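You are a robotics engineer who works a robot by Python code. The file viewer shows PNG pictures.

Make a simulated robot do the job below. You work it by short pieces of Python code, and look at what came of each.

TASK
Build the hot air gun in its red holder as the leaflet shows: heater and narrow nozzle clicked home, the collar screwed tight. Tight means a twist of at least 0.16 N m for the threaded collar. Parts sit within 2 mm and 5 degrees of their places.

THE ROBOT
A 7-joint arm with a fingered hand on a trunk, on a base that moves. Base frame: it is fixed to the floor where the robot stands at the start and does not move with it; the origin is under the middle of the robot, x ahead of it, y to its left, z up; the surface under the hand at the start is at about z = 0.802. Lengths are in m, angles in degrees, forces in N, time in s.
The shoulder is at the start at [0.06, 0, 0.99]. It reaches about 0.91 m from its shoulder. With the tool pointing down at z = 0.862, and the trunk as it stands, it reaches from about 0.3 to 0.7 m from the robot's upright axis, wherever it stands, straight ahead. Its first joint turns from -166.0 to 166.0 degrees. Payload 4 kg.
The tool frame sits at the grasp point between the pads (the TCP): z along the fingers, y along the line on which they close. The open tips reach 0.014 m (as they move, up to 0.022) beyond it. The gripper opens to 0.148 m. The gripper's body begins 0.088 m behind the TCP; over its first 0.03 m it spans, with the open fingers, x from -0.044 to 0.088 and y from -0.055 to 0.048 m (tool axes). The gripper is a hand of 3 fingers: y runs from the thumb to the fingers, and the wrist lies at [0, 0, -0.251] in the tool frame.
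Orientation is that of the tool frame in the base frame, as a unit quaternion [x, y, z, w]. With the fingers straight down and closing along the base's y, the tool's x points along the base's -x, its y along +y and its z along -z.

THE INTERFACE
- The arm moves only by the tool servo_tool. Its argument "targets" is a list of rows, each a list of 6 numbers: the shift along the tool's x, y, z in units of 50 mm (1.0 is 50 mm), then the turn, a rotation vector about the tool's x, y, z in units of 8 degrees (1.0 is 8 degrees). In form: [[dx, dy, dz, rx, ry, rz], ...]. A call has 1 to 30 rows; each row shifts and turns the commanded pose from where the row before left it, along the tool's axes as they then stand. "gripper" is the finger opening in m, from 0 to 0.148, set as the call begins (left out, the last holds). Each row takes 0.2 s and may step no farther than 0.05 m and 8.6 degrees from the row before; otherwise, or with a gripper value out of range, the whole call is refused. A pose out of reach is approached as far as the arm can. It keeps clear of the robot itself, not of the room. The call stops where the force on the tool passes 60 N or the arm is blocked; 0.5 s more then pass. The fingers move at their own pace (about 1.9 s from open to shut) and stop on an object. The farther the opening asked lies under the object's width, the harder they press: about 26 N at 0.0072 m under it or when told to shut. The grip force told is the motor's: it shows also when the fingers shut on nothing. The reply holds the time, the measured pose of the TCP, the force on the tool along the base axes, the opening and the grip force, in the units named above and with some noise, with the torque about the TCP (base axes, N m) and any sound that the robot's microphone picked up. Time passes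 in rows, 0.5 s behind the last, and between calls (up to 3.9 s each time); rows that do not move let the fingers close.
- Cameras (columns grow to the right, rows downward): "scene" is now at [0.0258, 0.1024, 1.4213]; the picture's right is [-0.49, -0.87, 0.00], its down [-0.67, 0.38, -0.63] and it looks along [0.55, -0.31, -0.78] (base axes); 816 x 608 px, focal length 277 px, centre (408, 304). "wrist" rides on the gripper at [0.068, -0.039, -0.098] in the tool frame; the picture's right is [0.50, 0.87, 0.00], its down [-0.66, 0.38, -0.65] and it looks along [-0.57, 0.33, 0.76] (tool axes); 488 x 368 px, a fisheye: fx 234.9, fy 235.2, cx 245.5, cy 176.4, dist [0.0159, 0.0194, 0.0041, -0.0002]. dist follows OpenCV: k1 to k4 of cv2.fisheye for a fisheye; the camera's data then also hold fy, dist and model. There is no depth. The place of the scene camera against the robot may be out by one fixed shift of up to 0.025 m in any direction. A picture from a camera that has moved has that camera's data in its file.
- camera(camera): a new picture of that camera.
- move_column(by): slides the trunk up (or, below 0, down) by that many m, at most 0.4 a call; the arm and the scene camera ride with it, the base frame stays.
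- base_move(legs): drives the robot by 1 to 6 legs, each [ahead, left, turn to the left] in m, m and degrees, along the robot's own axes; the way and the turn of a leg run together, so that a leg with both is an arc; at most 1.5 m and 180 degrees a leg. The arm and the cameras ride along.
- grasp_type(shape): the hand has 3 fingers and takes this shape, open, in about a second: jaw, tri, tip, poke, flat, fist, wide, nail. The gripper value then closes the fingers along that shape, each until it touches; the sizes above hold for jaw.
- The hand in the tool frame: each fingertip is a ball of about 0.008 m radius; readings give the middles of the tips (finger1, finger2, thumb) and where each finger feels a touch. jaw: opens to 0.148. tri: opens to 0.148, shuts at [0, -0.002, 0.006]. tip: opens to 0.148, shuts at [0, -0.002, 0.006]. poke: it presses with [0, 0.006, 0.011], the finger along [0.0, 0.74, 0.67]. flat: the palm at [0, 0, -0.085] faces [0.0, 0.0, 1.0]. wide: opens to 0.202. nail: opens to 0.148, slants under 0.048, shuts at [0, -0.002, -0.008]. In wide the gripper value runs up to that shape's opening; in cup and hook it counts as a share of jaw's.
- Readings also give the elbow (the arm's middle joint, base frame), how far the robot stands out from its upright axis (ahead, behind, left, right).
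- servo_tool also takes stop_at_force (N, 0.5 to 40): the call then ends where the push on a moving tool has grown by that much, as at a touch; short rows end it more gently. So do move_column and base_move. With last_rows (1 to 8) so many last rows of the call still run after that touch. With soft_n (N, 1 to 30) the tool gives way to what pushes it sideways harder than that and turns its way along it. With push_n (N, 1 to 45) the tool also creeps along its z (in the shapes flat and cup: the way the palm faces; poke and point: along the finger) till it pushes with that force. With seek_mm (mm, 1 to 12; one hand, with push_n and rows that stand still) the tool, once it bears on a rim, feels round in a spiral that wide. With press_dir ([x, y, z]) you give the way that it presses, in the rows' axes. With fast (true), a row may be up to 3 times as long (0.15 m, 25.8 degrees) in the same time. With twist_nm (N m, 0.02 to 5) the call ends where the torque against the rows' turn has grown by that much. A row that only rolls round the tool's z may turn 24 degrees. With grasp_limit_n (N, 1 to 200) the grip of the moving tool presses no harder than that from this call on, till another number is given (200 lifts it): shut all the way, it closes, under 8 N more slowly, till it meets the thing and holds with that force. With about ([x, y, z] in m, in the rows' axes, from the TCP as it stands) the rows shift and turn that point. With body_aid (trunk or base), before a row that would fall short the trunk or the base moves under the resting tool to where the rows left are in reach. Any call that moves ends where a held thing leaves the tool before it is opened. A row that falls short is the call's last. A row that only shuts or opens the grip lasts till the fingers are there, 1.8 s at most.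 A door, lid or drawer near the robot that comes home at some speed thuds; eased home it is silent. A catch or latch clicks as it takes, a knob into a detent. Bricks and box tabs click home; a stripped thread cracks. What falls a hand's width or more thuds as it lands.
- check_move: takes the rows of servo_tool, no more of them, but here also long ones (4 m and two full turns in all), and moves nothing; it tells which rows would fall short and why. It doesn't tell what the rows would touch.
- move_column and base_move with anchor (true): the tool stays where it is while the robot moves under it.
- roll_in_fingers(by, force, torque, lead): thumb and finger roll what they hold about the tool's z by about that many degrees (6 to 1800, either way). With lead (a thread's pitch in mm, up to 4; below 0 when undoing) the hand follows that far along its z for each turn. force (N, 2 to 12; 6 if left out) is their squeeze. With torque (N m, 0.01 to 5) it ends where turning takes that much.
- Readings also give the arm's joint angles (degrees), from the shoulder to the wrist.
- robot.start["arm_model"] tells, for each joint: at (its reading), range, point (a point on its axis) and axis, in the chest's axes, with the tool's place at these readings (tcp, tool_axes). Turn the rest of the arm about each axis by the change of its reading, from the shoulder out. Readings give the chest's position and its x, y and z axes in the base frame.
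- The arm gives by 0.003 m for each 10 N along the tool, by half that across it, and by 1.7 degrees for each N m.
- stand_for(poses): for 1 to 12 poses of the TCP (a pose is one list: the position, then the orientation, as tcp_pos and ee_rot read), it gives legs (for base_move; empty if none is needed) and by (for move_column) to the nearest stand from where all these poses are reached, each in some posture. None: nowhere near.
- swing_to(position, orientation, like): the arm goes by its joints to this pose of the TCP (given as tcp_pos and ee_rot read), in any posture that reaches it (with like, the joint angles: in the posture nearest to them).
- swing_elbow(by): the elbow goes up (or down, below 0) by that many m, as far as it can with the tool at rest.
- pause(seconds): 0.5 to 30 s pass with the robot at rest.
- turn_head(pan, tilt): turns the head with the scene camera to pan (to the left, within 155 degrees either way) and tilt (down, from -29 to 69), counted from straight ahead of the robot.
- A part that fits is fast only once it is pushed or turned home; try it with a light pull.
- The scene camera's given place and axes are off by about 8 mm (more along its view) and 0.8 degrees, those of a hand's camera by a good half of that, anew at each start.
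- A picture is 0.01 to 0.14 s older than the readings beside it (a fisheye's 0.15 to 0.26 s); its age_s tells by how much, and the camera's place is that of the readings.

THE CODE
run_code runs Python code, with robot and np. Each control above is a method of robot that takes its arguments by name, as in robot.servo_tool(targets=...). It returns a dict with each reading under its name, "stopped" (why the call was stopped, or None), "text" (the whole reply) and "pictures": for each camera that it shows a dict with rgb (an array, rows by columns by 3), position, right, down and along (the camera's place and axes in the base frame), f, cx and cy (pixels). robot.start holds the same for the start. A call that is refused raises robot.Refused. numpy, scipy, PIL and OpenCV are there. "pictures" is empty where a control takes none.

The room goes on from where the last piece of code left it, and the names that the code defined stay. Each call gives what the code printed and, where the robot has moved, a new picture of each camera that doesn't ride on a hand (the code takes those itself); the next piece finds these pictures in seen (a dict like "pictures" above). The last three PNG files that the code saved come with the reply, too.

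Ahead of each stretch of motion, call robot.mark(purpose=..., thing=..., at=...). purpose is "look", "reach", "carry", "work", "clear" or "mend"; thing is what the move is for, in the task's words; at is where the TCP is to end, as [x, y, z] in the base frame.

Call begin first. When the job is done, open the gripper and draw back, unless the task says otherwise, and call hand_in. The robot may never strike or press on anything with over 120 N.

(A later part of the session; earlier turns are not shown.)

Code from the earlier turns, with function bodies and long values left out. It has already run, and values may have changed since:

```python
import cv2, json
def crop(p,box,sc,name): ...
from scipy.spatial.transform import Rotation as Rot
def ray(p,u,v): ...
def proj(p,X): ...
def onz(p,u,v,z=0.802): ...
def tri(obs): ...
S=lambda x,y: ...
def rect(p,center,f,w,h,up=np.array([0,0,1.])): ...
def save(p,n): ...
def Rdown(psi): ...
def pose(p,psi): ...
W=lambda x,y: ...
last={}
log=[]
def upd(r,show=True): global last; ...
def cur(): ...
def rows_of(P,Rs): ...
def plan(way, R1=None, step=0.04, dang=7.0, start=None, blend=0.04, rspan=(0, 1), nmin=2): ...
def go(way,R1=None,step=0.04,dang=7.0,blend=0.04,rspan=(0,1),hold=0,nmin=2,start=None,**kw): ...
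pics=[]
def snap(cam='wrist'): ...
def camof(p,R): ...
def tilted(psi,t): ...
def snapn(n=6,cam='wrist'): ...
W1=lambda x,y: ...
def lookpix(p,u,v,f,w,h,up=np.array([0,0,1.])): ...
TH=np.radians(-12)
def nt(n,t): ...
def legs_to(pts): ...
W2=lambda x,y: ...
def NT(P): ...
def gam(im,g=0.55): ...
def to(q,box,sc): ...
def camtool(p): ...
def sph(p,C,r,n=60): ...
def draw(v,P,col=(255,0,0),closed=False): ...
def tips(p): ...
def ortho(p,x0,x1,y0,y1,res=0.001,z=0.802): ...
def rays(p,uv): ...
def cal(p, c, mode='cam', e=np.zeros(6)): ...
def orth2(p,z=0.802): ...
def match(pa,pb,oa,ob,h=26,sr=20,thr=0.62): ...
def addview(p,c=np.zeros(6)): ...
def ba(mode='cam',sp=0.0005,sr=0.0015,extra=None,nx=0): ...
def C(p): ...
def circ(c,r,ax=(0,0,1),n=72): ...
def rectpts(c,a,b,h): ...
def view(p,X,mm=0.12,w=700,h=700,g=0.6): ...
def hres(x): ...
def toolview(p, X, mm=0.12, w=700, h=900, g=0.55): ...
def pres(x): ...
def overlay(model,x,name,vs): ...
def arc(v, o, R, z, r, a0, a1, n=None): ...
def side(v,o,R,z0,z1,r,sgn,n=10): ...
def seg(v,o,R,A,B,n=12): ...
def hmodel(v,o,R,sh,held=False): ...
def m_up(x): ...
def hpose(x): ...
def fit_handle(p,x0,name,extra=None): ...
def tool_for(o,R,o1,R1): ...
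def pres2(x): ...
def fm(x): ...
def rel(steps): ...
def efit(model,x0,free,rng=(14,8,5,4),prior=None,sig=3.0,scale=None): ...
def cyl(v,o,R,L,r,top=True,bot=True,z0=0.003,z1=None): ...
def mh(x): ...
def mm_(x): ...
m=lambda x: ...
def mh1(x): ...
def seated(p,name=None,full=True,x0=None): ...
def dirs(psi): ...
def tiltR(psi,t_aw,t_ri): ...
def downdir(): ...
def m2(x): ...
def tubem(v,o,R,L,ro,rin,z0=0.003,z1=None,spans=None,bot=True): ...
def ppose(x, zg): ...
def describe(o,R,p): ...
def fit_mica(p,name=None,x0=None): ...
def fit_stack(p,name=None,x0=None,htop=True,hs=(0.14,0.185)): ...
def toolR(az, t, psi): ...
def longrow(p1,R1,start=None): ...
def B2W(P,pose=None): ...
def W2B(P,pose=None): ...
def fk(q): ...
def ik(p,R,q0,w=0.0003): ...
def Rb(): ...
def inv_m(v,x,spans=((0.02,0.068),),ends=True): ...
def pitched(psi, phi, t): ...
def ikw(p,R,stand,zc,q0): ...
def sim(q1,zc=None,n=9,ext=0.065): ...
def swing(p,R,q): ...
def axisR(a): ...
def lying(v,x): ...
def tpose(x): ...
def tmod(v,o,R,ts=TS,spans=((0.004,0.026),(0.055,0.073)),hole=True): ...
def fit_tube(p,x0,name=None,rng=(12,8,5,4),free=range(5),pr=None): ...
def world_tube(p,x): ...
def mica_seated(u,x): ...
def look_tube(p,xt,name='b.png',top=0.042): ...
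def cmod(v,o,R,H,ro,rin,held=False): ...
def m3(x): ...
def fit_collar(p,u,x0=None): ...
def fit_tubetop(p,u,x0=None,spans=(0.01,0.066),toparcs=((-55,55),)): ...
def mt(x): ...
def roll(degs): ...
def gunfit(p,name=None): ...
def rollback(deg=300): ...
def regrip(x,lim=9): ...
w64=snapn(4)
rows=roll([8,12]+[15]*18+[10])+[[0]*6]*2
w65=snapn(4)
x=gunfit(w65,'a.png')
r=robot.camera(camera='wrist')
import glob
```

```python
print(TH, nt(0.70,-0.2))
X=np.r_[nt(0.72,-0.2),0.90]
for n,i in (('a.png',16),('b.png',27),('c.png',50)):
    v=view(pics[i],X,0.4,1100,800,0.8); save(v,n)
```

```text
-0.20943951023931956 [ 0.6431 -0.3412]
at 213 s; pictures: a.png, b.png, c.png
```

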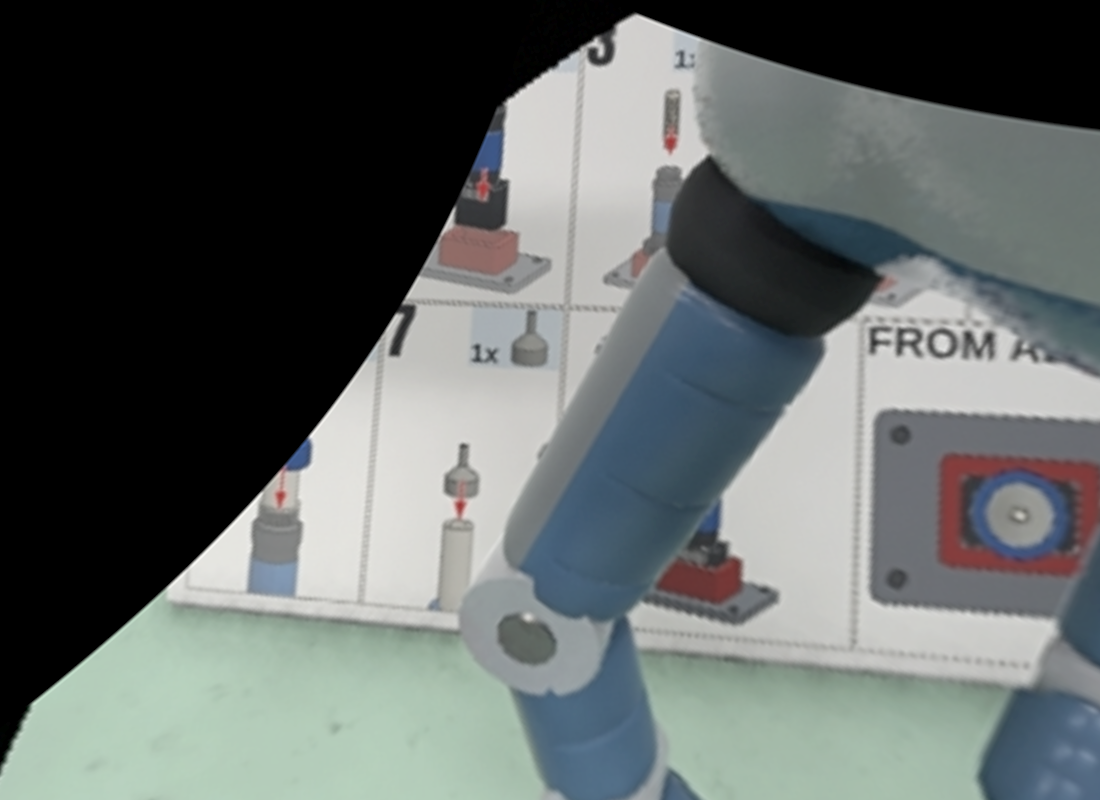

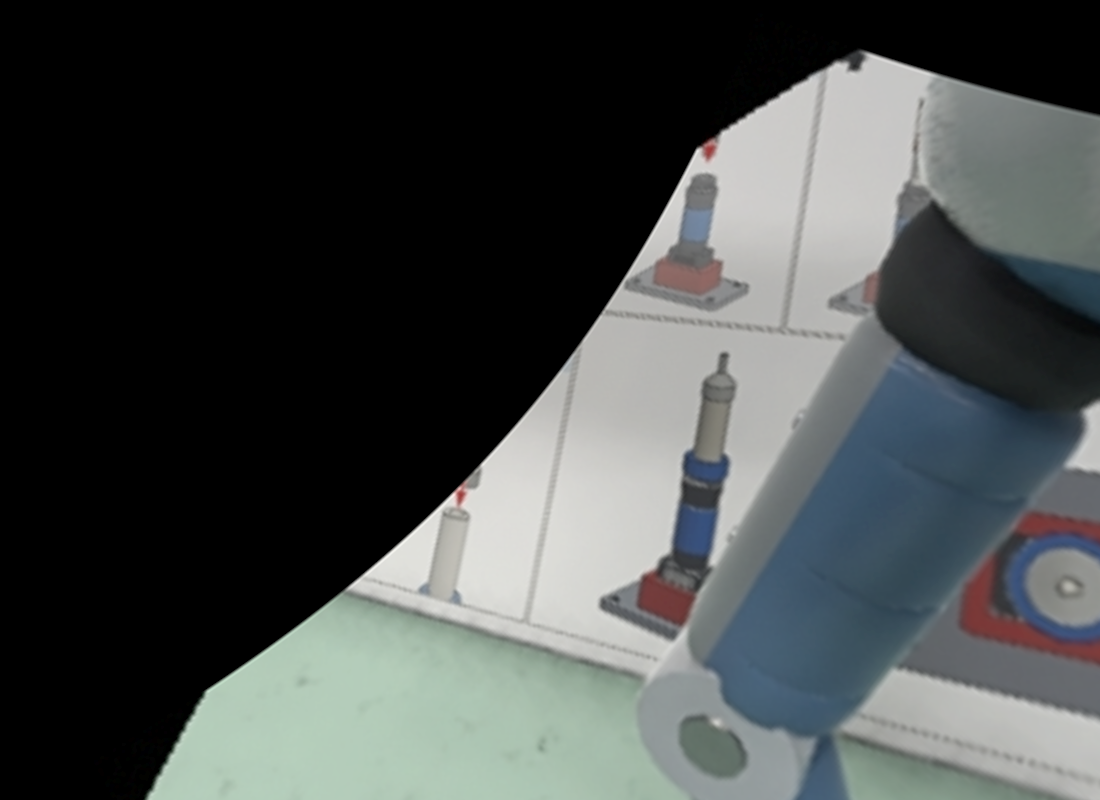

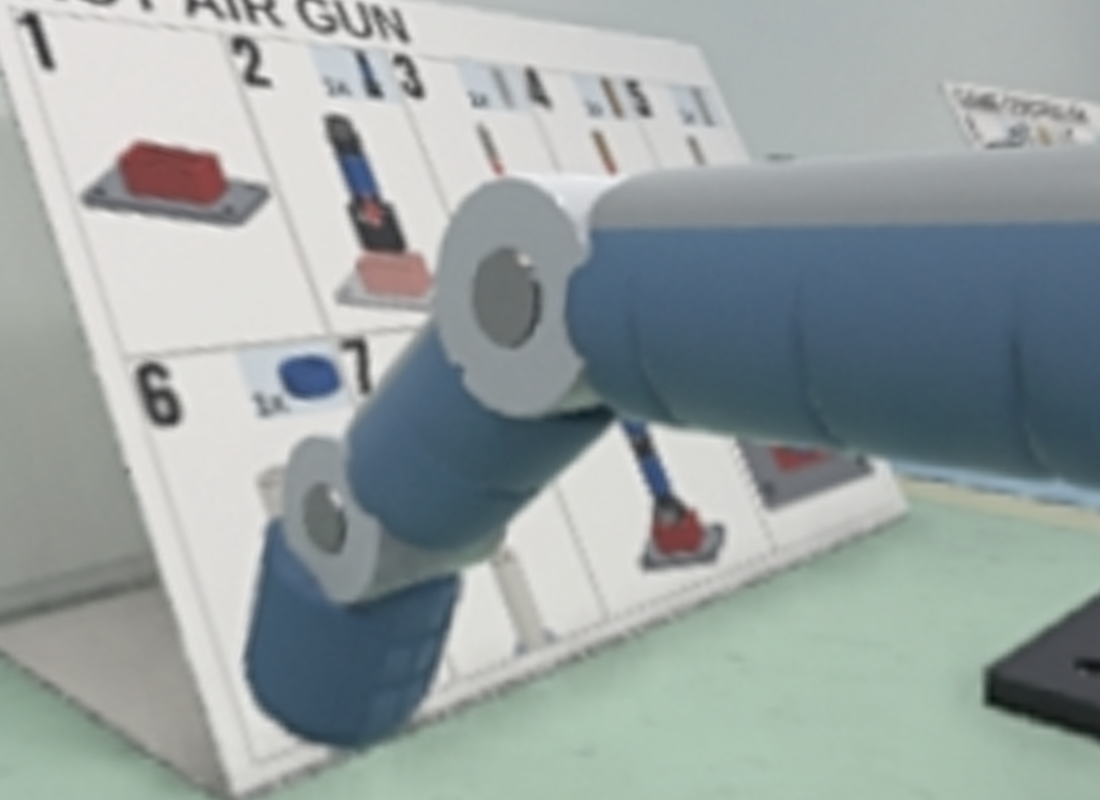

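```python
v=view(pics[27],X,0.4,1100,800,0.8)
o,d=ray(v,705,470); Y=o+d*np.linalg.norm(X-o)
ims=[]
for i in (27,28,29):
    p=pics[i]
    # leaflet plane guess: use the ray for 27, and the same 3D point for the others
    ims.append(view(p,Y,0.1,450,1100,0.7)['rgb'])
save(np.hstack(ims),'a.png')
```

```text
at 213 s; pictures: a.png
```

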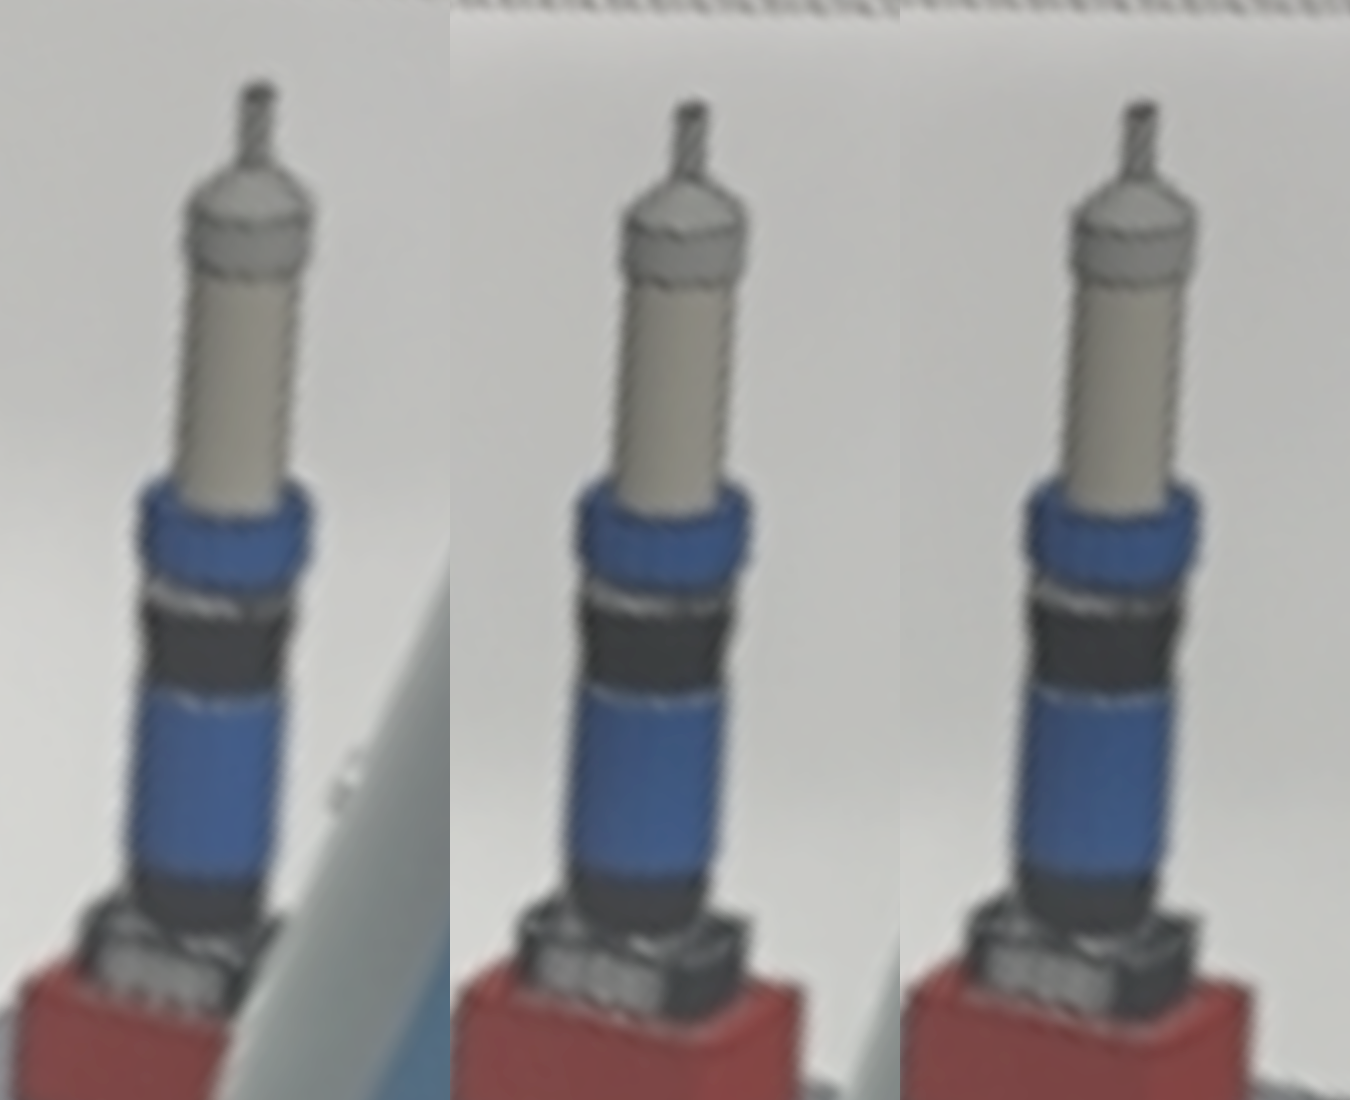

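```python
robot.mark(purpose='work',thing='collar',at=[0.4144,-0.2067,0.952])
rows=[[0]*6]+roll([2.5]*24)
r=upd(robot.servo_tool(targets=rows,gripper=0,grasp_limit_n=18,twist_nm=0.14))
print(r['text'])
```

```text
t 214.7 tcp [0.4144, -0.2068, 0.9519] z [-0.0043  0.0037 -1.    ] psi -141.3 F [0.0, -0.1, 1.1] M [0.03, -0.02, 0.27] open 0.0319 ff 18.1 STOP stopped in row 6: the torque grew by the amount asked; the commanded pose is now the measured one
    fingertips: [[0.0212, 0.0103, 0.0047], [-0.0197, 0.0131, 0.0054], [0.0006, -0.0228, 0.0046]] | touch: [[0.016, 0.0074, 0.0047], [-0.0142, 0.0098, 0.0045], [0.0014, -0.0177, 0.0049]] | joint angles: [4.4, 27.8, -34.4, 105.9, 19.4, 52.4, 28.4] | joints allow a turn about the tool's z of: [180.0, -270.0] | robot x, y, heading: [0.0045, 0.06, -5.3] | stopped in row 6: the torque grew by the amount asked; the commanded pose is now the measured one
clock: 214.7
tcp_pos: [0.4144, -0.2068, 0.9519]
ee_rot: [0.997, 0.076, -0.002, -0.002]
wrist_force: [0.0, -0.1, 1.1]
moment: [0.03, -0.02, 0.27]
opening: 0.0319
finger_force: 18.1
shape: jaw
fingertips: [[0.0212, 0.0103, 0.0047], [-0.0197, 0.0131, 0.0054], [0.0006, -0.0228, 0.0046]]
touch: [[0.016, 0.0074, 0.0047], [-0.0142, 0.0098, 0.0045], [0.0014, -0.0177, 0.0049]]
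joint angles: [4.4, 27.8, -34.4, 105.9, 19.4, 52.4, 28.4]
elbow: [0.2379, 0.0042, 1.3743]
joints allow a turn about the tool's z of: [180.0, -270.0]
trunk travel left (down, up): [-0.524, 0.066]
robot x, y, heading: [0.0045, 0.06, -5.3]
stands out: [0.519, 0.323, 0.312, 0.303]
chest position: [0.0012, 0.0603, 1.0898]
chest axes: [[0.9959, -0.0902, -0.0001], [0.0902, 0.9959, 0.0], [0.0001, 0.0, 1.0]]
head pan, tilt: [-25.0, 54.9]
stopped in row 6: the torque grew by the amount asked; the commanded pose is now the measured one
at 215 s; pictures: scene
```

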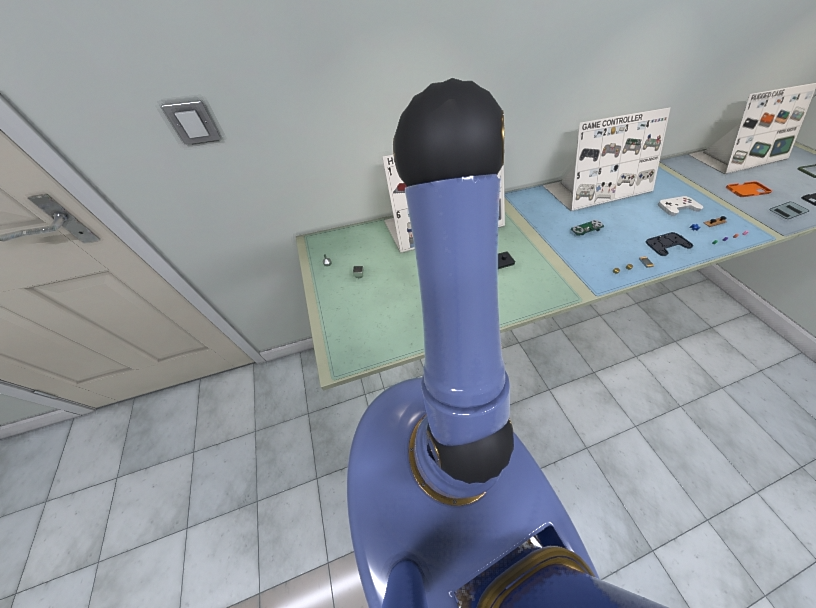

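```python
N0=np.array([0.735,0.055,0.822])
good=[]
for i,p in enumerate(pics):
    if p['cam']!='wrist': continue
    q=proj(C(p),N0); d=np.linalg.norm(N0-p['position'])
    if 15<q[0]<473 and 10<q[1]<330 and (N0-p['position'])@p['along']>0: good.append((round(d,3),i))
good.sort(); print(good)
ims=[]
for d,i in good[:18]:
    v=view(pics[i],N0,0.3,250,300,0.7); cv2.putText(v['rgb'],str(i),(5,20),0,0.7,(255,0,0),2); ims.append(v['rgb'])
while len(ims)%6: ims.append(np.zeros_like(ims[0]))
save(np.vstack([np.hstack(ims[k:k+6]) for k in range(0,len(ims),6)]),'a.png')
```

```text
[(np.float64(0.358), 9), (np.float64(0.42), 63), (np.float64(0.43), 34), (np.float64(0.43), 62), (np.float64(0.472), 61), (np.float64(0.505), 54), (np.float64(0.511), 69), (np.float64(0.514), 73), (np.float64(0.516), 71), (np.float64(0.524), 20), (np.float64(0.54), 31), (np.float64(0.543), 74), (np.float64(0.544), 68), (np.float64(0.544), 72), (np.float64(0.545), 70), (np.float64(0.548), 67), (np.float64(0.552), 30), (np.float64(0.58), 66), (np.float64(0.581), 0), (np.float64(0.581), 2), (np.float64(0.594), 64), (np.float64(0.594), 65)]
at 215 s; pictures: a.png
```

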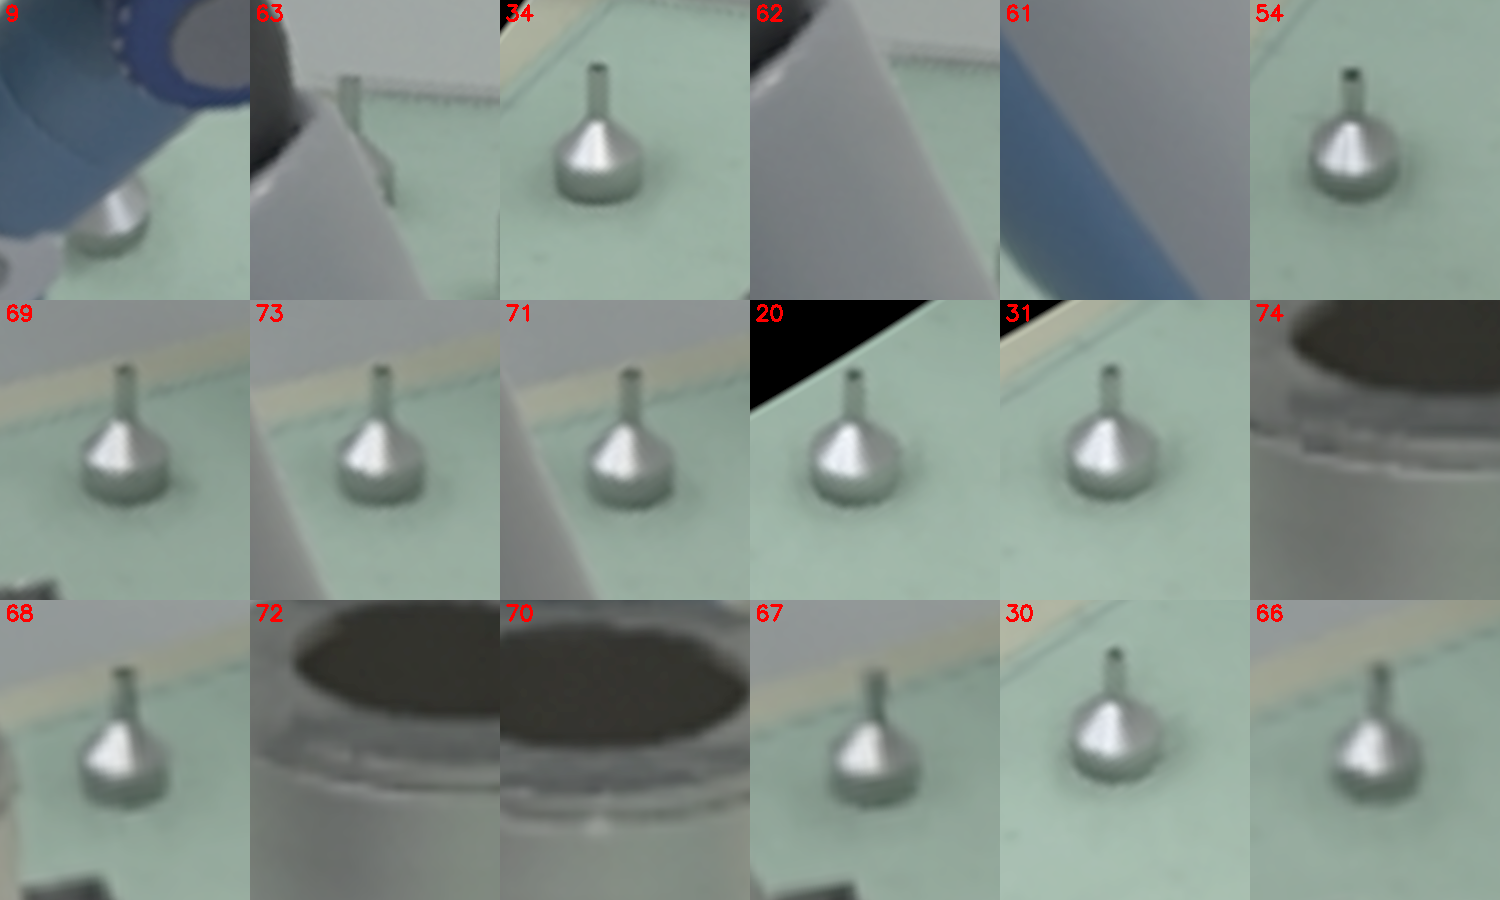

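```python
def nmod(v,o,R,S,held=False,low=False):
    ro,hb,hc,ht,rt=S
    m=[arc(v,o,R,0,ro,-60,60),side(v,o,R,0.002,hb-0.001,ro,1,5),side(v,o,R,0.002,hb-0.001,ro,-1,5),arc(v,o,R,hb,ro,-65,65),
       side(v,o,R,hc+0.003,ht-0.003,rt,1,6),side(v,o,R,hc+0.003,ht-0.003,rt,-1,6),arc(v,o,R,ht,rt,120,240,5)]
    return m
ids=[34,54,69,73,20,31]
vs=[view(pics[i],N0,0.12,400,600,0.7) for i in ids]
def m(x):
    out=[]
    for k,v in enumerate(vs): out+=nmod(v,np.array([x[5+2*k],x[6+2*k],0.802]),Rot.identity(),x[:5])
    return out
x0=[0.0132,0.012,0.023,0.042,0.003]
for v,i in zip(vs,ids):
    pass
init={34:(98,203),54:(103,200),69:(125,205),73:(131,207),20:(104,206),31:(110,199)}
for i in ids:
    v=view(pics[i],N0,0.3,250,300,0.7); P=onz(v,*init[i]); d=P-v['position']; d[2]=0; P=P+0.0132*d/np.linalg.norm(d); x0+=list(P[:2]); print(i,P)
xn=efit(m,x0,range(len(x0)),rng=(16,10,6),sig=3)
print(xn[:5].round(4),xn[5:].reshape(-1,2).round(4),efit.rms)
overlay(m,xn,'a.png',vs[:4])
st=[*nt(0.016,0.16),-5.3]; print(st)
for P,psi in (([0.738,0.055,0.817],-135),([0.738,0.055,0.90],-135),([0.414,-0.207,1.04],-141)):
    print(ikw(np.array(P),Rdown(psi),st,1.09,[5,60,-10,40,5,70,20]))
```

```text
34 [0.7504 0.066  0.802 ]
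54 [0.7457 0.0646 0.802 ]
69 [0.7452 0.0662 0.802 ]
73 [0.746  0.0641 0.802 ]
20 [0.7417 0.0663 0.802 ]
31 [0.7451 0.066  0.802 ]
[0.0139 0.0122 0.0231 0.0394 0.0033] [[0.7496 0.0657]
 [0.7451 0.0641]
 [0.7453 0.0663]
 [0.7466 0.0649]
 [0.7417 0.066 ]
 [0.7446 0.0655]] 1.4962229486896148
[np.float64(0.048916232142582394), np.float64(0.15317702906432476), -5.3]
(array([ -2.1198,  70.2213, -13.7396,  45.712 ,  14.2343,  65.2928,
        61.0328]), np.float64(9.47797209211518e-05), array([0.4365, 0.1208, 1.1708]), array([0.738 , 0.055 , 1.0677]))
(array([ -2.0719,  63.489 , -14.0113,  44.1802,  13.0552,  73.4471,
        61.6324]), np.float64(9.407883154848644e-05), array([0.4247, 0.121 , 1.2088]), array([0.738 , 0.055 , 1.1507]))
(array([ 23.3594,  23.5604, -27.1402,  92.5163,  11.4424,  66.7025,
        22.5953]), np.float64(0.00022378863913713524), array([0.2449, 0.0542, 1.3858]), array([ 0.414 , -0.207 ,  1.2907]))
at 215 s; pictures: a.png
```

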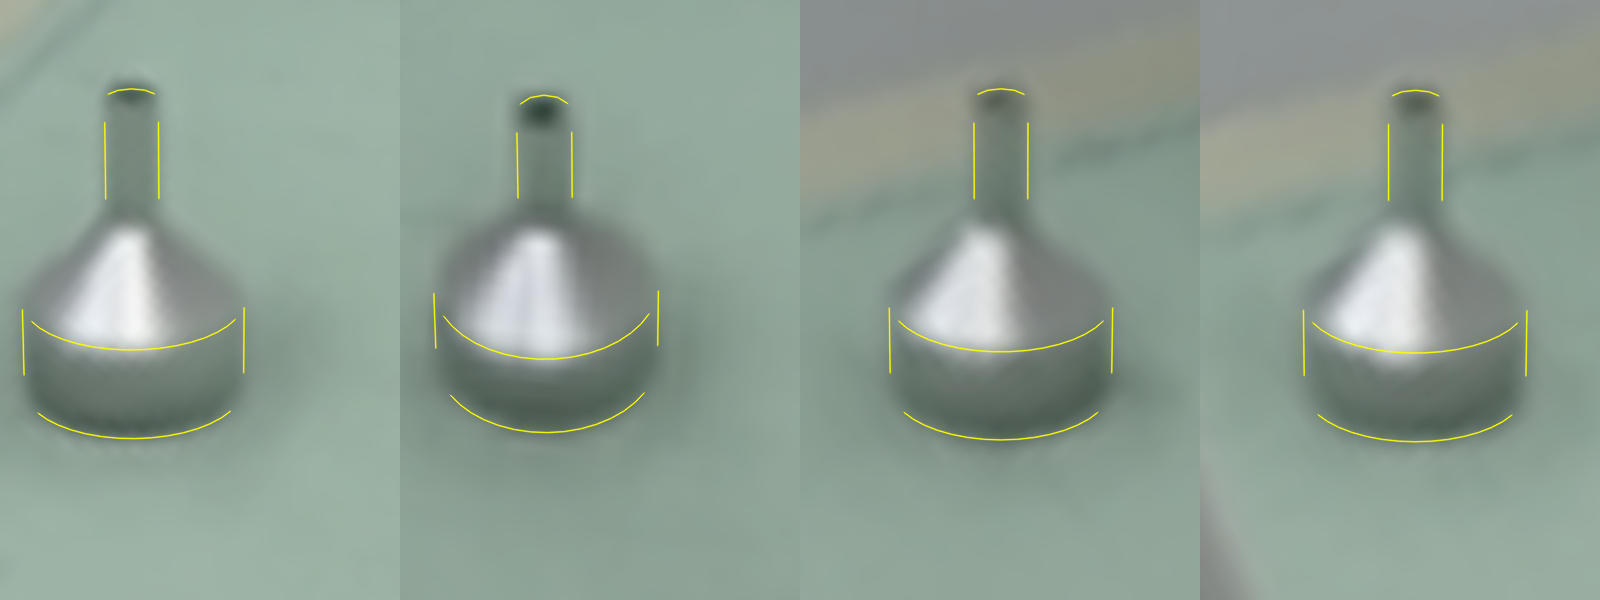

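```python
NS=xn[:5].copy()
T,R=cur()
robot.mark(purpose='clear',thing='collar',at=[float(T[0]),float(T[1]),1.075])
rows=[[0]*6]*2+plan([[T[0],T[1],1.075]],Rdown(-141),step=0.025)+[[0]*6]
r=upd(robot.servo_tool(targets=rows,gripper=0.052))
w66=snapn(6)
u=view(w66,[T[0],T[1],0.95],0.16,700,1100,0.55); save(u,'a.png'); save(w66,'b.png')
```

```text
t 218.0 tcp [0.4137, -0.207, 1.0751] z [ 0.002   0.0001 -1.    ] psi -141.7 F [-0.6, 0.2, 0.1] M [-0.02, 0.02, -0.04] open 0.0519 ff 0.1 STOP None
    fingertips: [[0.0303, 0.0159, 0.0059], [-0.0291, 0.0173, 0.0058], [-0.0003, -0.0338, 0.0057]] | joint angles: [1.2, 18.5, -37.8, 94.9, 11.9, 70.7, 34.9] | joints allow a turn about the tool's z of: [180.0, -220.0] | robot x, y, heading: [0.0045, 0.06, -5.3]
at 218 s; pictures: scene, a.png, b.png
```

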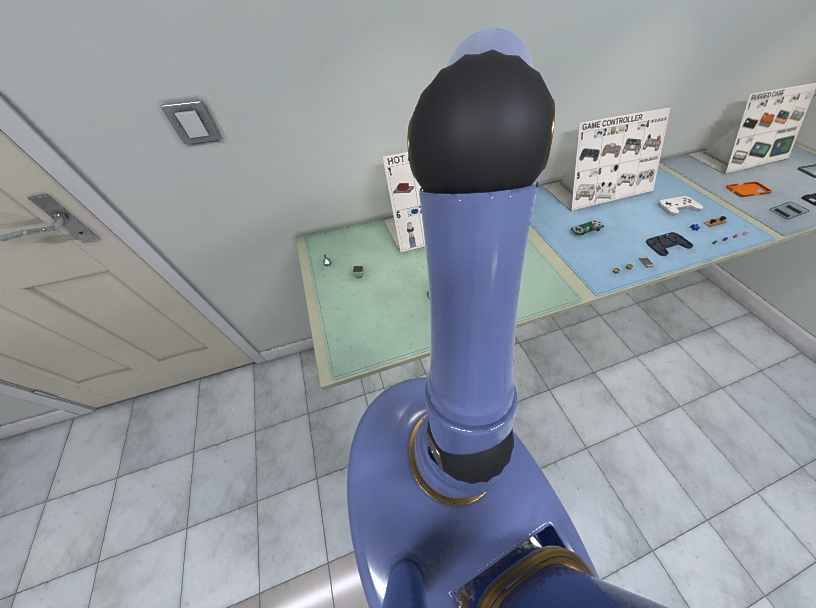

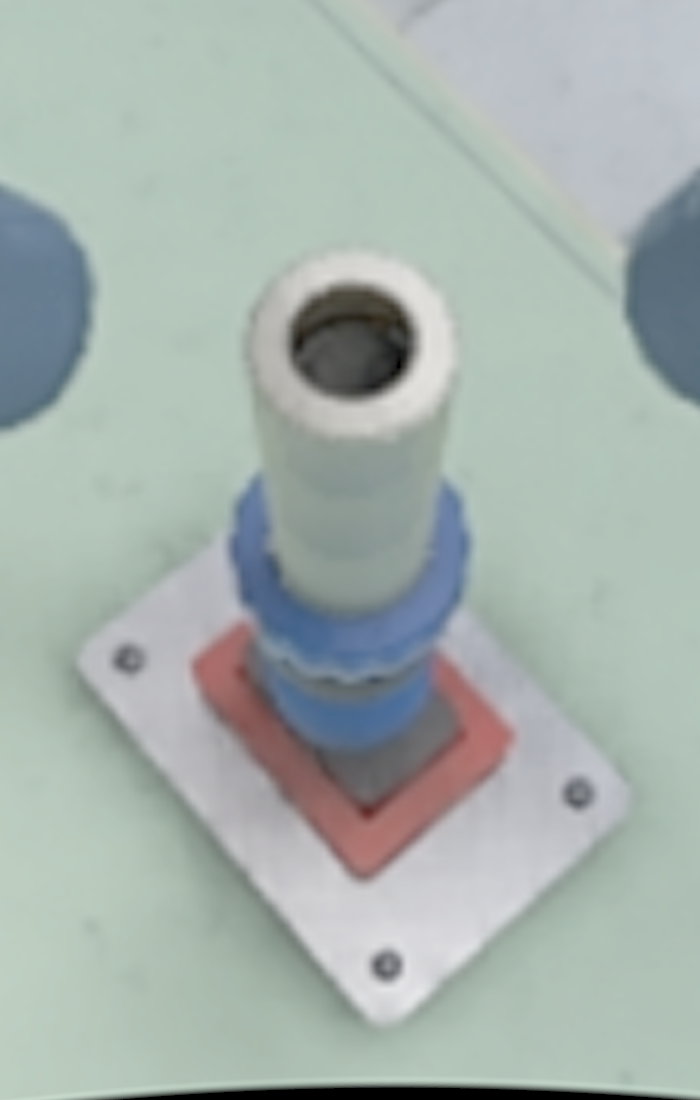

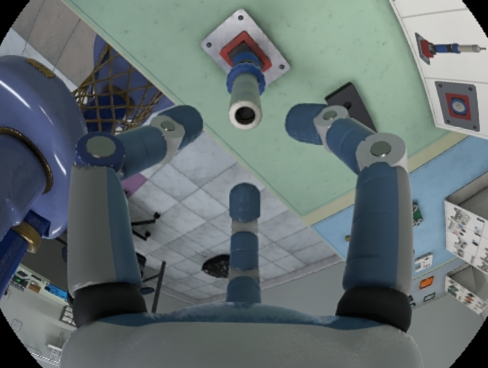

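```python
robot.mark(purpose='reach',thing='narrow nozzle',at=[0.744,0.065,0.817])
st=[*nt(0.018,0.17),-5.3]
L=legs_to([tuple(st)]); print(L)
r=upd(robot.base_move(legs=L))
T,R=cur()
way=[[0.743,0.0645,0.95],[0.743,0.0645,0.875]]
rows=plan(way,Rdown(-120),step=0.04,blend=0.06,rspan=(0,0.85))+[[0]*6]*2
c=robot.check_move(targets=rows); print(len(rows),c['text'])
```

```text
[[0.038772571103542465, 0.1065797876191702, 0.0]]
t 219.4 tcp [0.4643, -0.1017, 1.0748] z [ 0.002   0.0001 -1.    ] psi -141.6 F [0.7, -1.1, -0.7] M [-0.01, -0.02, 0.0] open 0.0519 ff 0.1 STOP None
    fingertips: [[0.0303, 0.0159, 0.0059], [-0.0291, 0.0173, 0.0058], [-0.0003, -0.0338, 0.0057]] | joint angles: [1.3, 18.5, -37.8, 94.9, 11.9, 70.7, 34.9] | robot x, y, heading: [0.0485, 0.1652, -4.9]
15 every row is in reach
fingertips at the last pose, as now bent (base frame): [[0.776, 0.065, 0.869], [0.726, 0.034, 0.869], [0.725, 0.093, 0.869]]
at 219 s; pictures: scene
```

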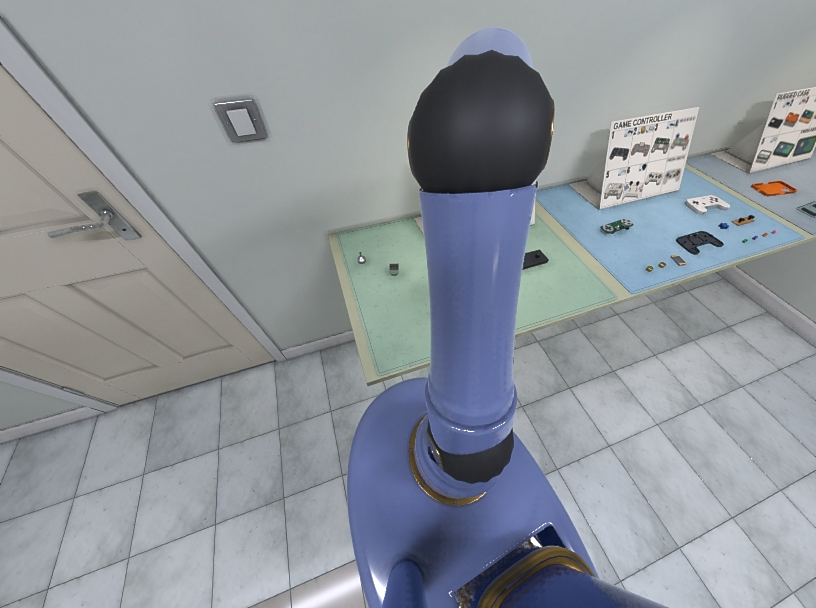

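```python
r=upd(robot.servo_tool(targets=rows))
w67=snapn(6)
u=view(w67,[0.744,0.065,0.82],0.1,700,800,0.6); save(u,'a.png'); save(w67,'b.png')
```

```text
t 222.5 tcp [0.7424, 0.0631, 0.8739] z [-0.0044  0.0009 -1.    ] psi -120.0 F [0.0, 0.3, 0.7] M [-0.04, 0.03, -0.02] open 0.0519 ff 0.0 STOP None
    mean force: [-0.03, -0.37, 0.35] | fingertips: [[0.0303, 0.0159, 0.0059], [-0.0291, 0.0173, 0.0058], [-0.0003, -0.0338, 0.0057]] | joint angles: [-3.6, 67.4, -20.9, 42.0, 20.2, 73.4, 44.0] | joints allow a turn about the tool's z of: [140.0, -230.0] | robot x, y, heading: [0.0483, 0.1648, -4.9]
at 223 s; pictures: scene, a.png, b.png
```

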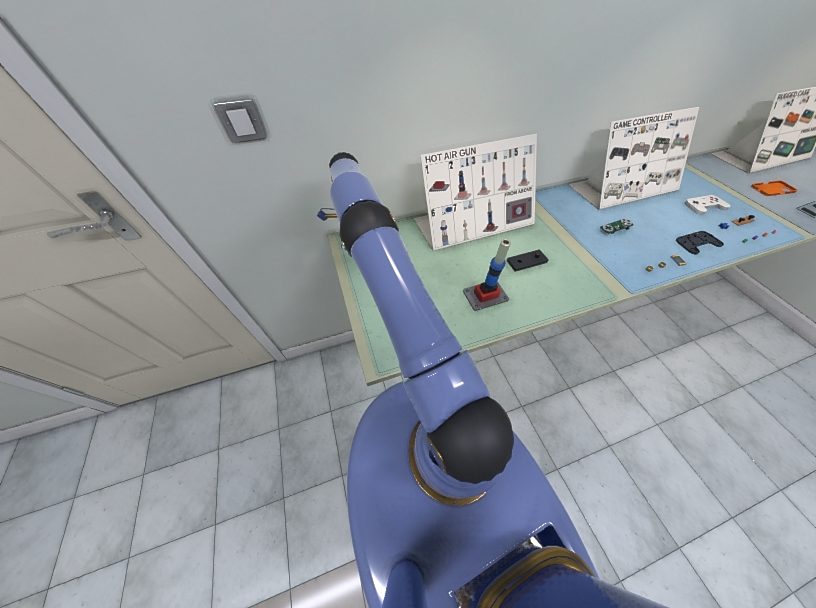

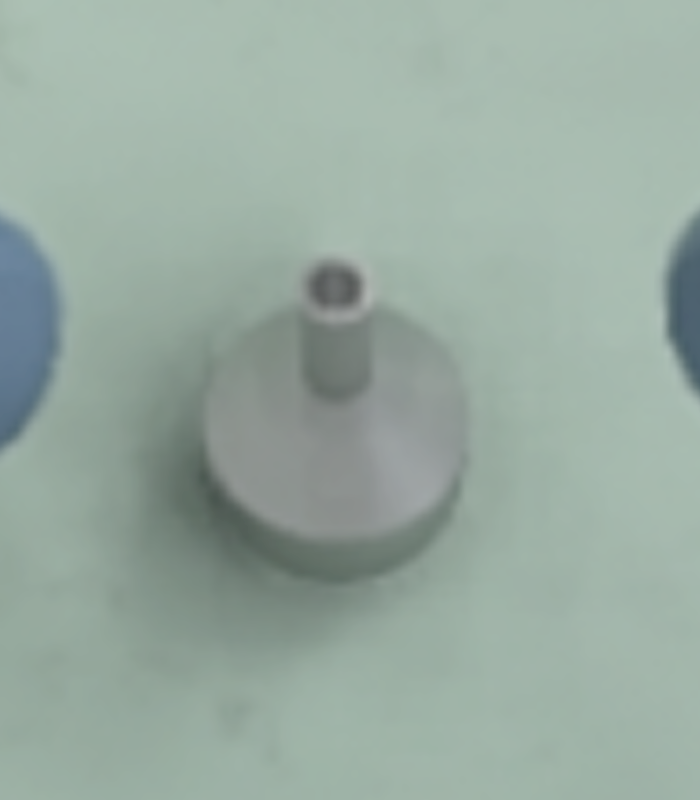

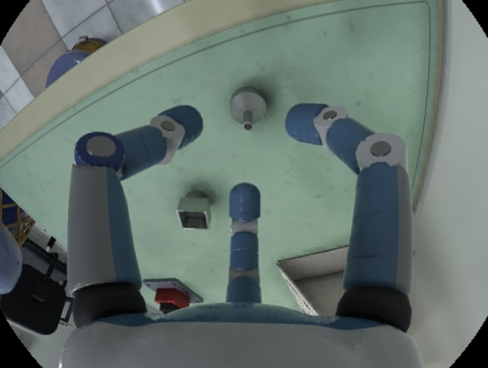

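```python
def m(x):
    o=np.array([x[0],x[1],0.802]);R=Rot.identity();ro,hb,hc,ht,rt=x[2:7]
    return [arc(u,o,R,0,ro,-60,60),arc(u,o,R,hb,ro,-130,140),arc(u,o,R,hc,rt,-60,60,6),side(u,o,R,hc+0.003,ht-0.003,rt,1,6),side(u,o,R,hc+0.003,ht-0.003,rt,-1,6),arc(u,o,R,ht,x[7],-180,160,14)]
P=onz(u,337,420,0.814); print(P)
xn=efit(m,[P[0],P[1],0.0133,0.012,0.024,0.041,0.0035,0.0024],range(8),rng=(14,10,6,4)); print(xn.round(4),efit.rms,efit.sd.round(4))
overlay(m,xn,'a.png',[u])
print('nozzle - tcp',xn[:2]-np.array(last['tcp_pos'][:2]))
# what the collar pick looked like
for l in log:
    if 0.81<l['tcp_pos'][2]<0.83: print(l['clock'],l['tcp_pos'],l['wrist_force'],l['opening'],l.get('touch'),l['stopped'])
```

```text
[0.7449 0.0638 0.814 ]
[0.7448 0.0636 0.0137 0.0126 0.0229 0.0401 0.0034 0.0023] 0.8294764688816144 [0.0001 0.0002 0.0001 0.0006 0.0008 0.0005 0.0001 0.0001]
nozzle - tcp [0.0024 0.0005]
131.5 [0.5019, -0.0653, 0.819] [0.6, 0.2, 0.4] 0.0657 None None
133.6 [0.5018, -0.0652, 0.8191] [-0.3, -0.1, -0.7] 0.0307 [[0.0211, 0.0048, 0.0065], [-0.0162, 0.0046, 0.006], [-0.0002, -0.0194, 0.0059]] None
166.7 [0.3795, 0.0601, 0.8173] [-0.9, -0.5, -0.1] 0.0562 None stopped in row 8: the force on the tool changed by as much as was asked; the commanded pose now lies on the row's line, as far along as the tool got
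168.4 [0.3795, 0.0601, 0.8171] [0.2, 0.2, 0.0] 0.0325 [[0.0171, 0.0095, 0.006], [-0.0144, 0.0103, 0.0062], [-0.0005, -0.0171, 0.006]] None
at 223 s; pictures: a.png
```

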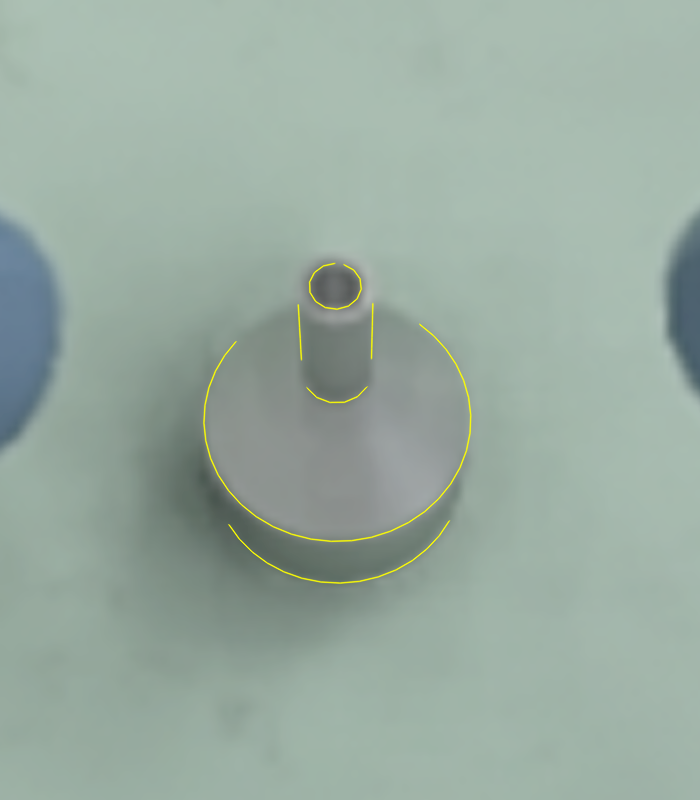

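```python
NS=np.array([0.0137,0.0126,0.0229,0.0401,0.0034])
r=go([[0.7448,0.0637,0.85],[0.7448,0.0637,0.8178]],Rdown(-120),step=0.006,blend=0.01,hold=2,gripper=0.04,stop_at_force=2.5)
w68=snapn(6)
u=view(w68,[0.7448,0.0637,0.818],0.08,800,800,0.6)
def nfull(u,o,R,held=False):
    ro,hb,hc,ht,rt=NS
    mm=[arc(u,o,R,hc,rt,-60,60,6),side(u,o,R,hc+0.003,ht-0.003,rt,1,6),side(u,o,R,hc+0.003,ht-0.003,rt,-1,6),arc(u,o,R,ht,0.0023,-180,160,14)]
    if held: return mm+[arc(u,o,R,0,ro,-22,22,7),arc(u,o,R,hb,ro,-35,35),arc(u,o,R,hb,ro,95,135),arc(u,o,R,hb,ro,-135,-95)]
    return mm+[arc(u,o,R,0,ro,-55,55),arc(u,o,R,hb,ro,-130,130)]
m=lambda x:nfull(u,np.array(x[:3]),Rot.identity())
x=efit(m,[0.7448,0.0637,0.802],range(3),rng=(20,12,8,4)); print(x.round(4),efit.rms,efit.sd.round(4),'- tcp',((x-last['tcp_pos'])*1e3).round(1))
overlay(m,x,'a.png',[u])
```

```text
t 225.6 tcp [0.7441, 0.0646, 0.8186] z [ 0.001  -0.0039 -1.    ] psi -120.0 F [-0.5, -1.1, -0.1] M [-0.01, 0.02, 0.0] open 0.0398 ff 0.1 STOP None
    mean force: [0.35, 0.13, 0.06] | fingertips: [[0.0234, 0.0136, 0.0062], [-0.0235, 0.0138, 0.0066], [0.0001, -0.028, 0.0057]] | joint angles: [-3.5, 72.3, -20.1, 42.0, 20.5, 67.9, 44.1] | joints allow a turn about the tool's z of: [140.0, -230.0] | robot x, y, heading: [0.0483, 0.1648, -4.9]
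[0.744  0.0649 0.8026] 1.2718900447955226 [0.0002 0.0003 0.0004] - tcp [ -0.1   0.3 -16. ]
at 226 s; pictures: scene, a.png
```

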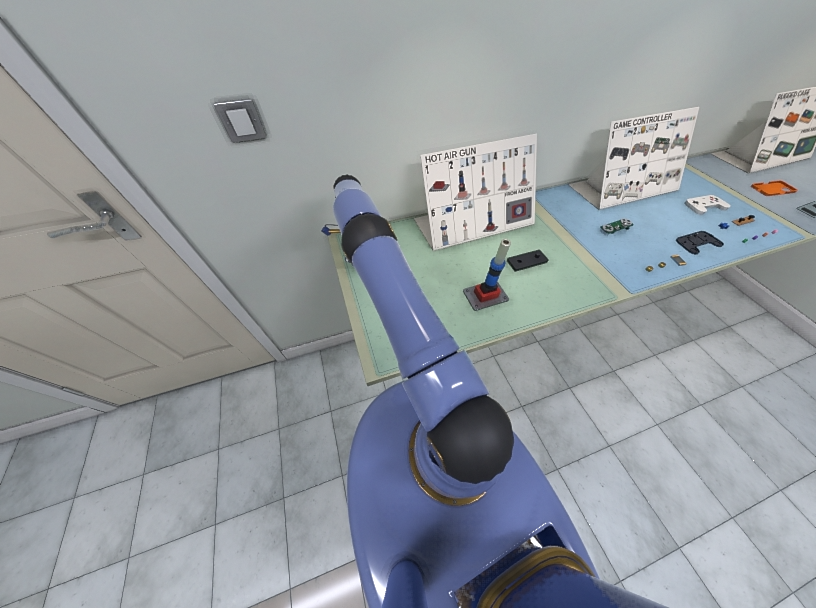

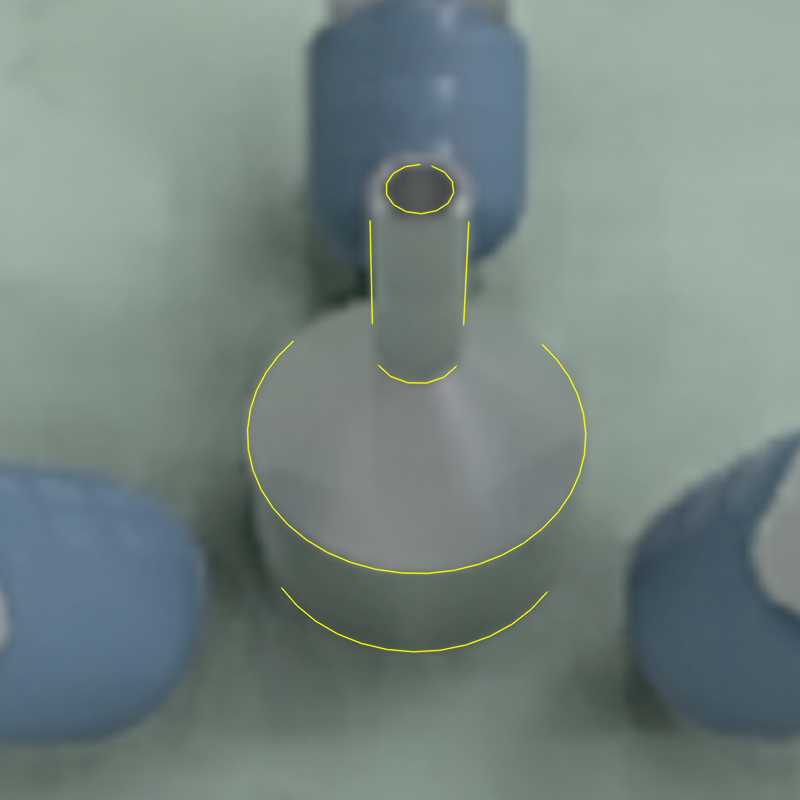

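```python
r=upd(robot.servo_tool(targets=rel([[0,0,-0.0012]])+[[0]*6]*6,gripper=0,grasp_limit_n=7))
w69=snapn(6)
def fit_noz(p,u,x0=None):
    T=np.array(p['tcp_pos']);gc=tips(p).mean(0)
    m=lambda x:nfull(u,*ppose(x,0.009),True)
    x=efit(m,x0 if x0 is not None else [gc[0],gc[1],T[2]-0.006,0,0],range(5),rng=(16,10,6,4),scale=[.001]*3+[1,1],prior=lambda x:[(x[0]-gc[0])/0.001,(x[1]-gc[1])/0.001,(x[2]-T[2]+0.006)/0.001,x[3]/2,x[4]/2])
    print('nozzle',describe(*ppose(x,0.009),p),'rms %.2f'%efit.rms,efit.sd.round(4));return x,m
u=view(w69,[0.7448,0.0637,0.818],0.08,800,800,0.6)
x,m=fit_noz(w69,u); overlay(m,x,'a.png',[u])
```

```text
t 227.1 tcp [0.7439, 0.0647, 0.818] z [ 0.001  -0.0039 -1.    ] psi -120.0 F [0.0, 0.0, 0.3] M [-0.01, -0.01, -0.01] open 0.0251 ff 6.9 STOP None
    mean force: [0.04, -0.21, 0.28] | fingertips: [[0.0167, 0.0102, 0.0061], [-0.0178, 0.0098, 0.0055], [0.0, -0.0187, 0.0056]] | touch: [[0.0111, 0.0078, 0.0061], [-0.0128, 0.0061, 0.0049], [0.0011, -0.0138, 0.0051]] | joint angles: [-3.6, 72.3, -20.1, 42.4, 20.5, 67.7, 44.0] | joints allow a turn about the tool's z of: [140.0, -230.0] | robot x, y, heading: [0.0483, 0.1648, -4.9]
nozzle end [0.7437 0.0639 0.804 ]  end-tcp away 0.8 right -0.2 z -14.0 mm; lower end leans away 1.38 right -1.00 deg rms 1.20 [0.0002 0.0003 0.0006 0.4921 0.6394]
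at 227 s; pictures: scene, a.png
```

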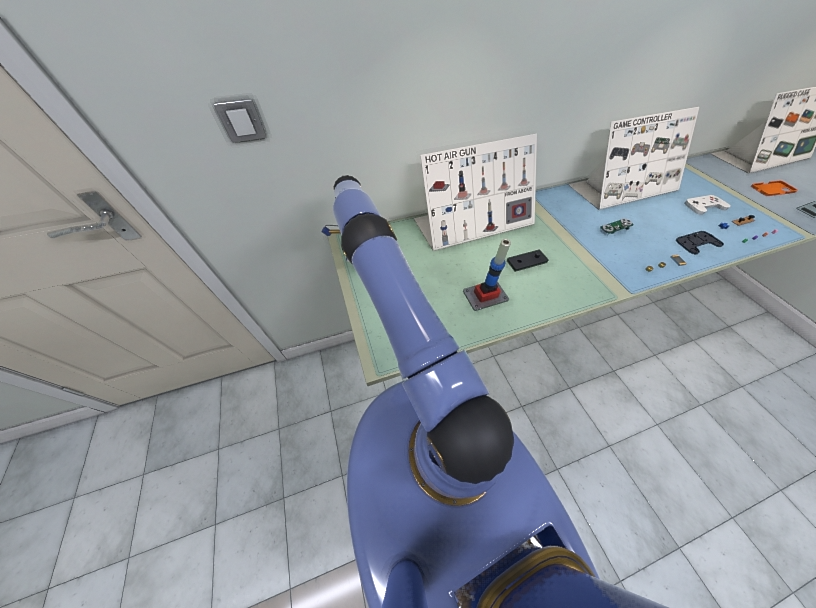

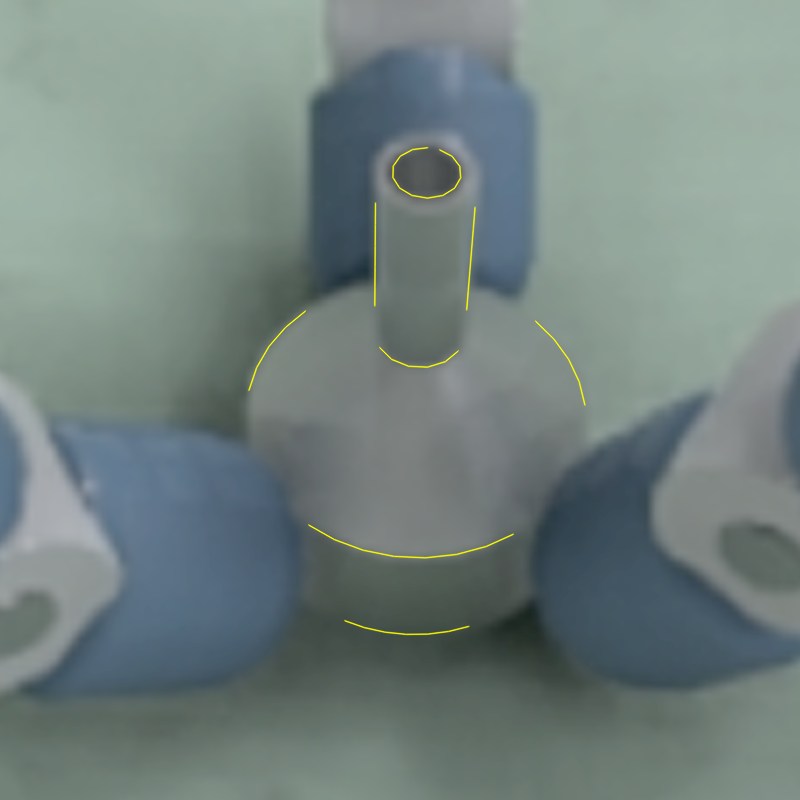

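```python
robot.mark(purpose='carry',thing='narrow nozzle',at=[0.414,-0.207,1.027])
T,R=cur()
way=[[T[0],T[1],0.90],[0.50,-0.135,1.085],[0.414,-0.207,1.10],[0.414,-0.207,1.06]]
rows=plan(way,Rdown(-150),step=0.032,blend=0.05,rspan=(0.12,0.85))+[[0]*6]*2
c=robot.check_move(targets=rows); print(len(rows),c['text'])
assert 'every row is in reach' in c['text']
r=upd(robot.servo_tool(targets=rows,gripper=0,grasp_limit_n=13))
w70=snapn(8)
u=view(w70,[0.414,-0.207,1.03],0.11,700,1000,0.6); save(u,'a.png'); save(w70,'b.png')
```

```text
23 every row is in reach
fingertips at the last pose, as now bent (base frame): [[0.431, -0.218, 1.052], [0.396, -0.218, 1.053], [0.414, -0.189, 1.053]]
t 232.4 tcp [0.4145, -0.2077, 1.058] z [ 0.006  0.004 -1.   ] psi -149.9 F [-1.2, -1.0, -0.3] M [0.01, 0.0, 0.0] open 0.0256 ff 12.9 STOP None
    mean force: [-0.11, -0.04, -0.09] | fingertips: [[0.0162, 0.0086, 0.0046], [-0.0172, 0.0086, 0.0054], [0.0, -0.0187, 0.0056]] | touch: [[0.0121, 0.0069, 0.005], [-0.013, 0.0068, 0.0049], [0.001, -0.0133, 0.0049]] | joint angles: [18.2, 26.1, -37.5, 87.8, 16.7, 71.7, 26.7] | joints allow a turn about the tool's z of: [180.0, -210.0] | robot x, y, heading: [0.0483, 0.1648, -4.9]
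at 232 s; pictures: scene, a.png, b.png
```

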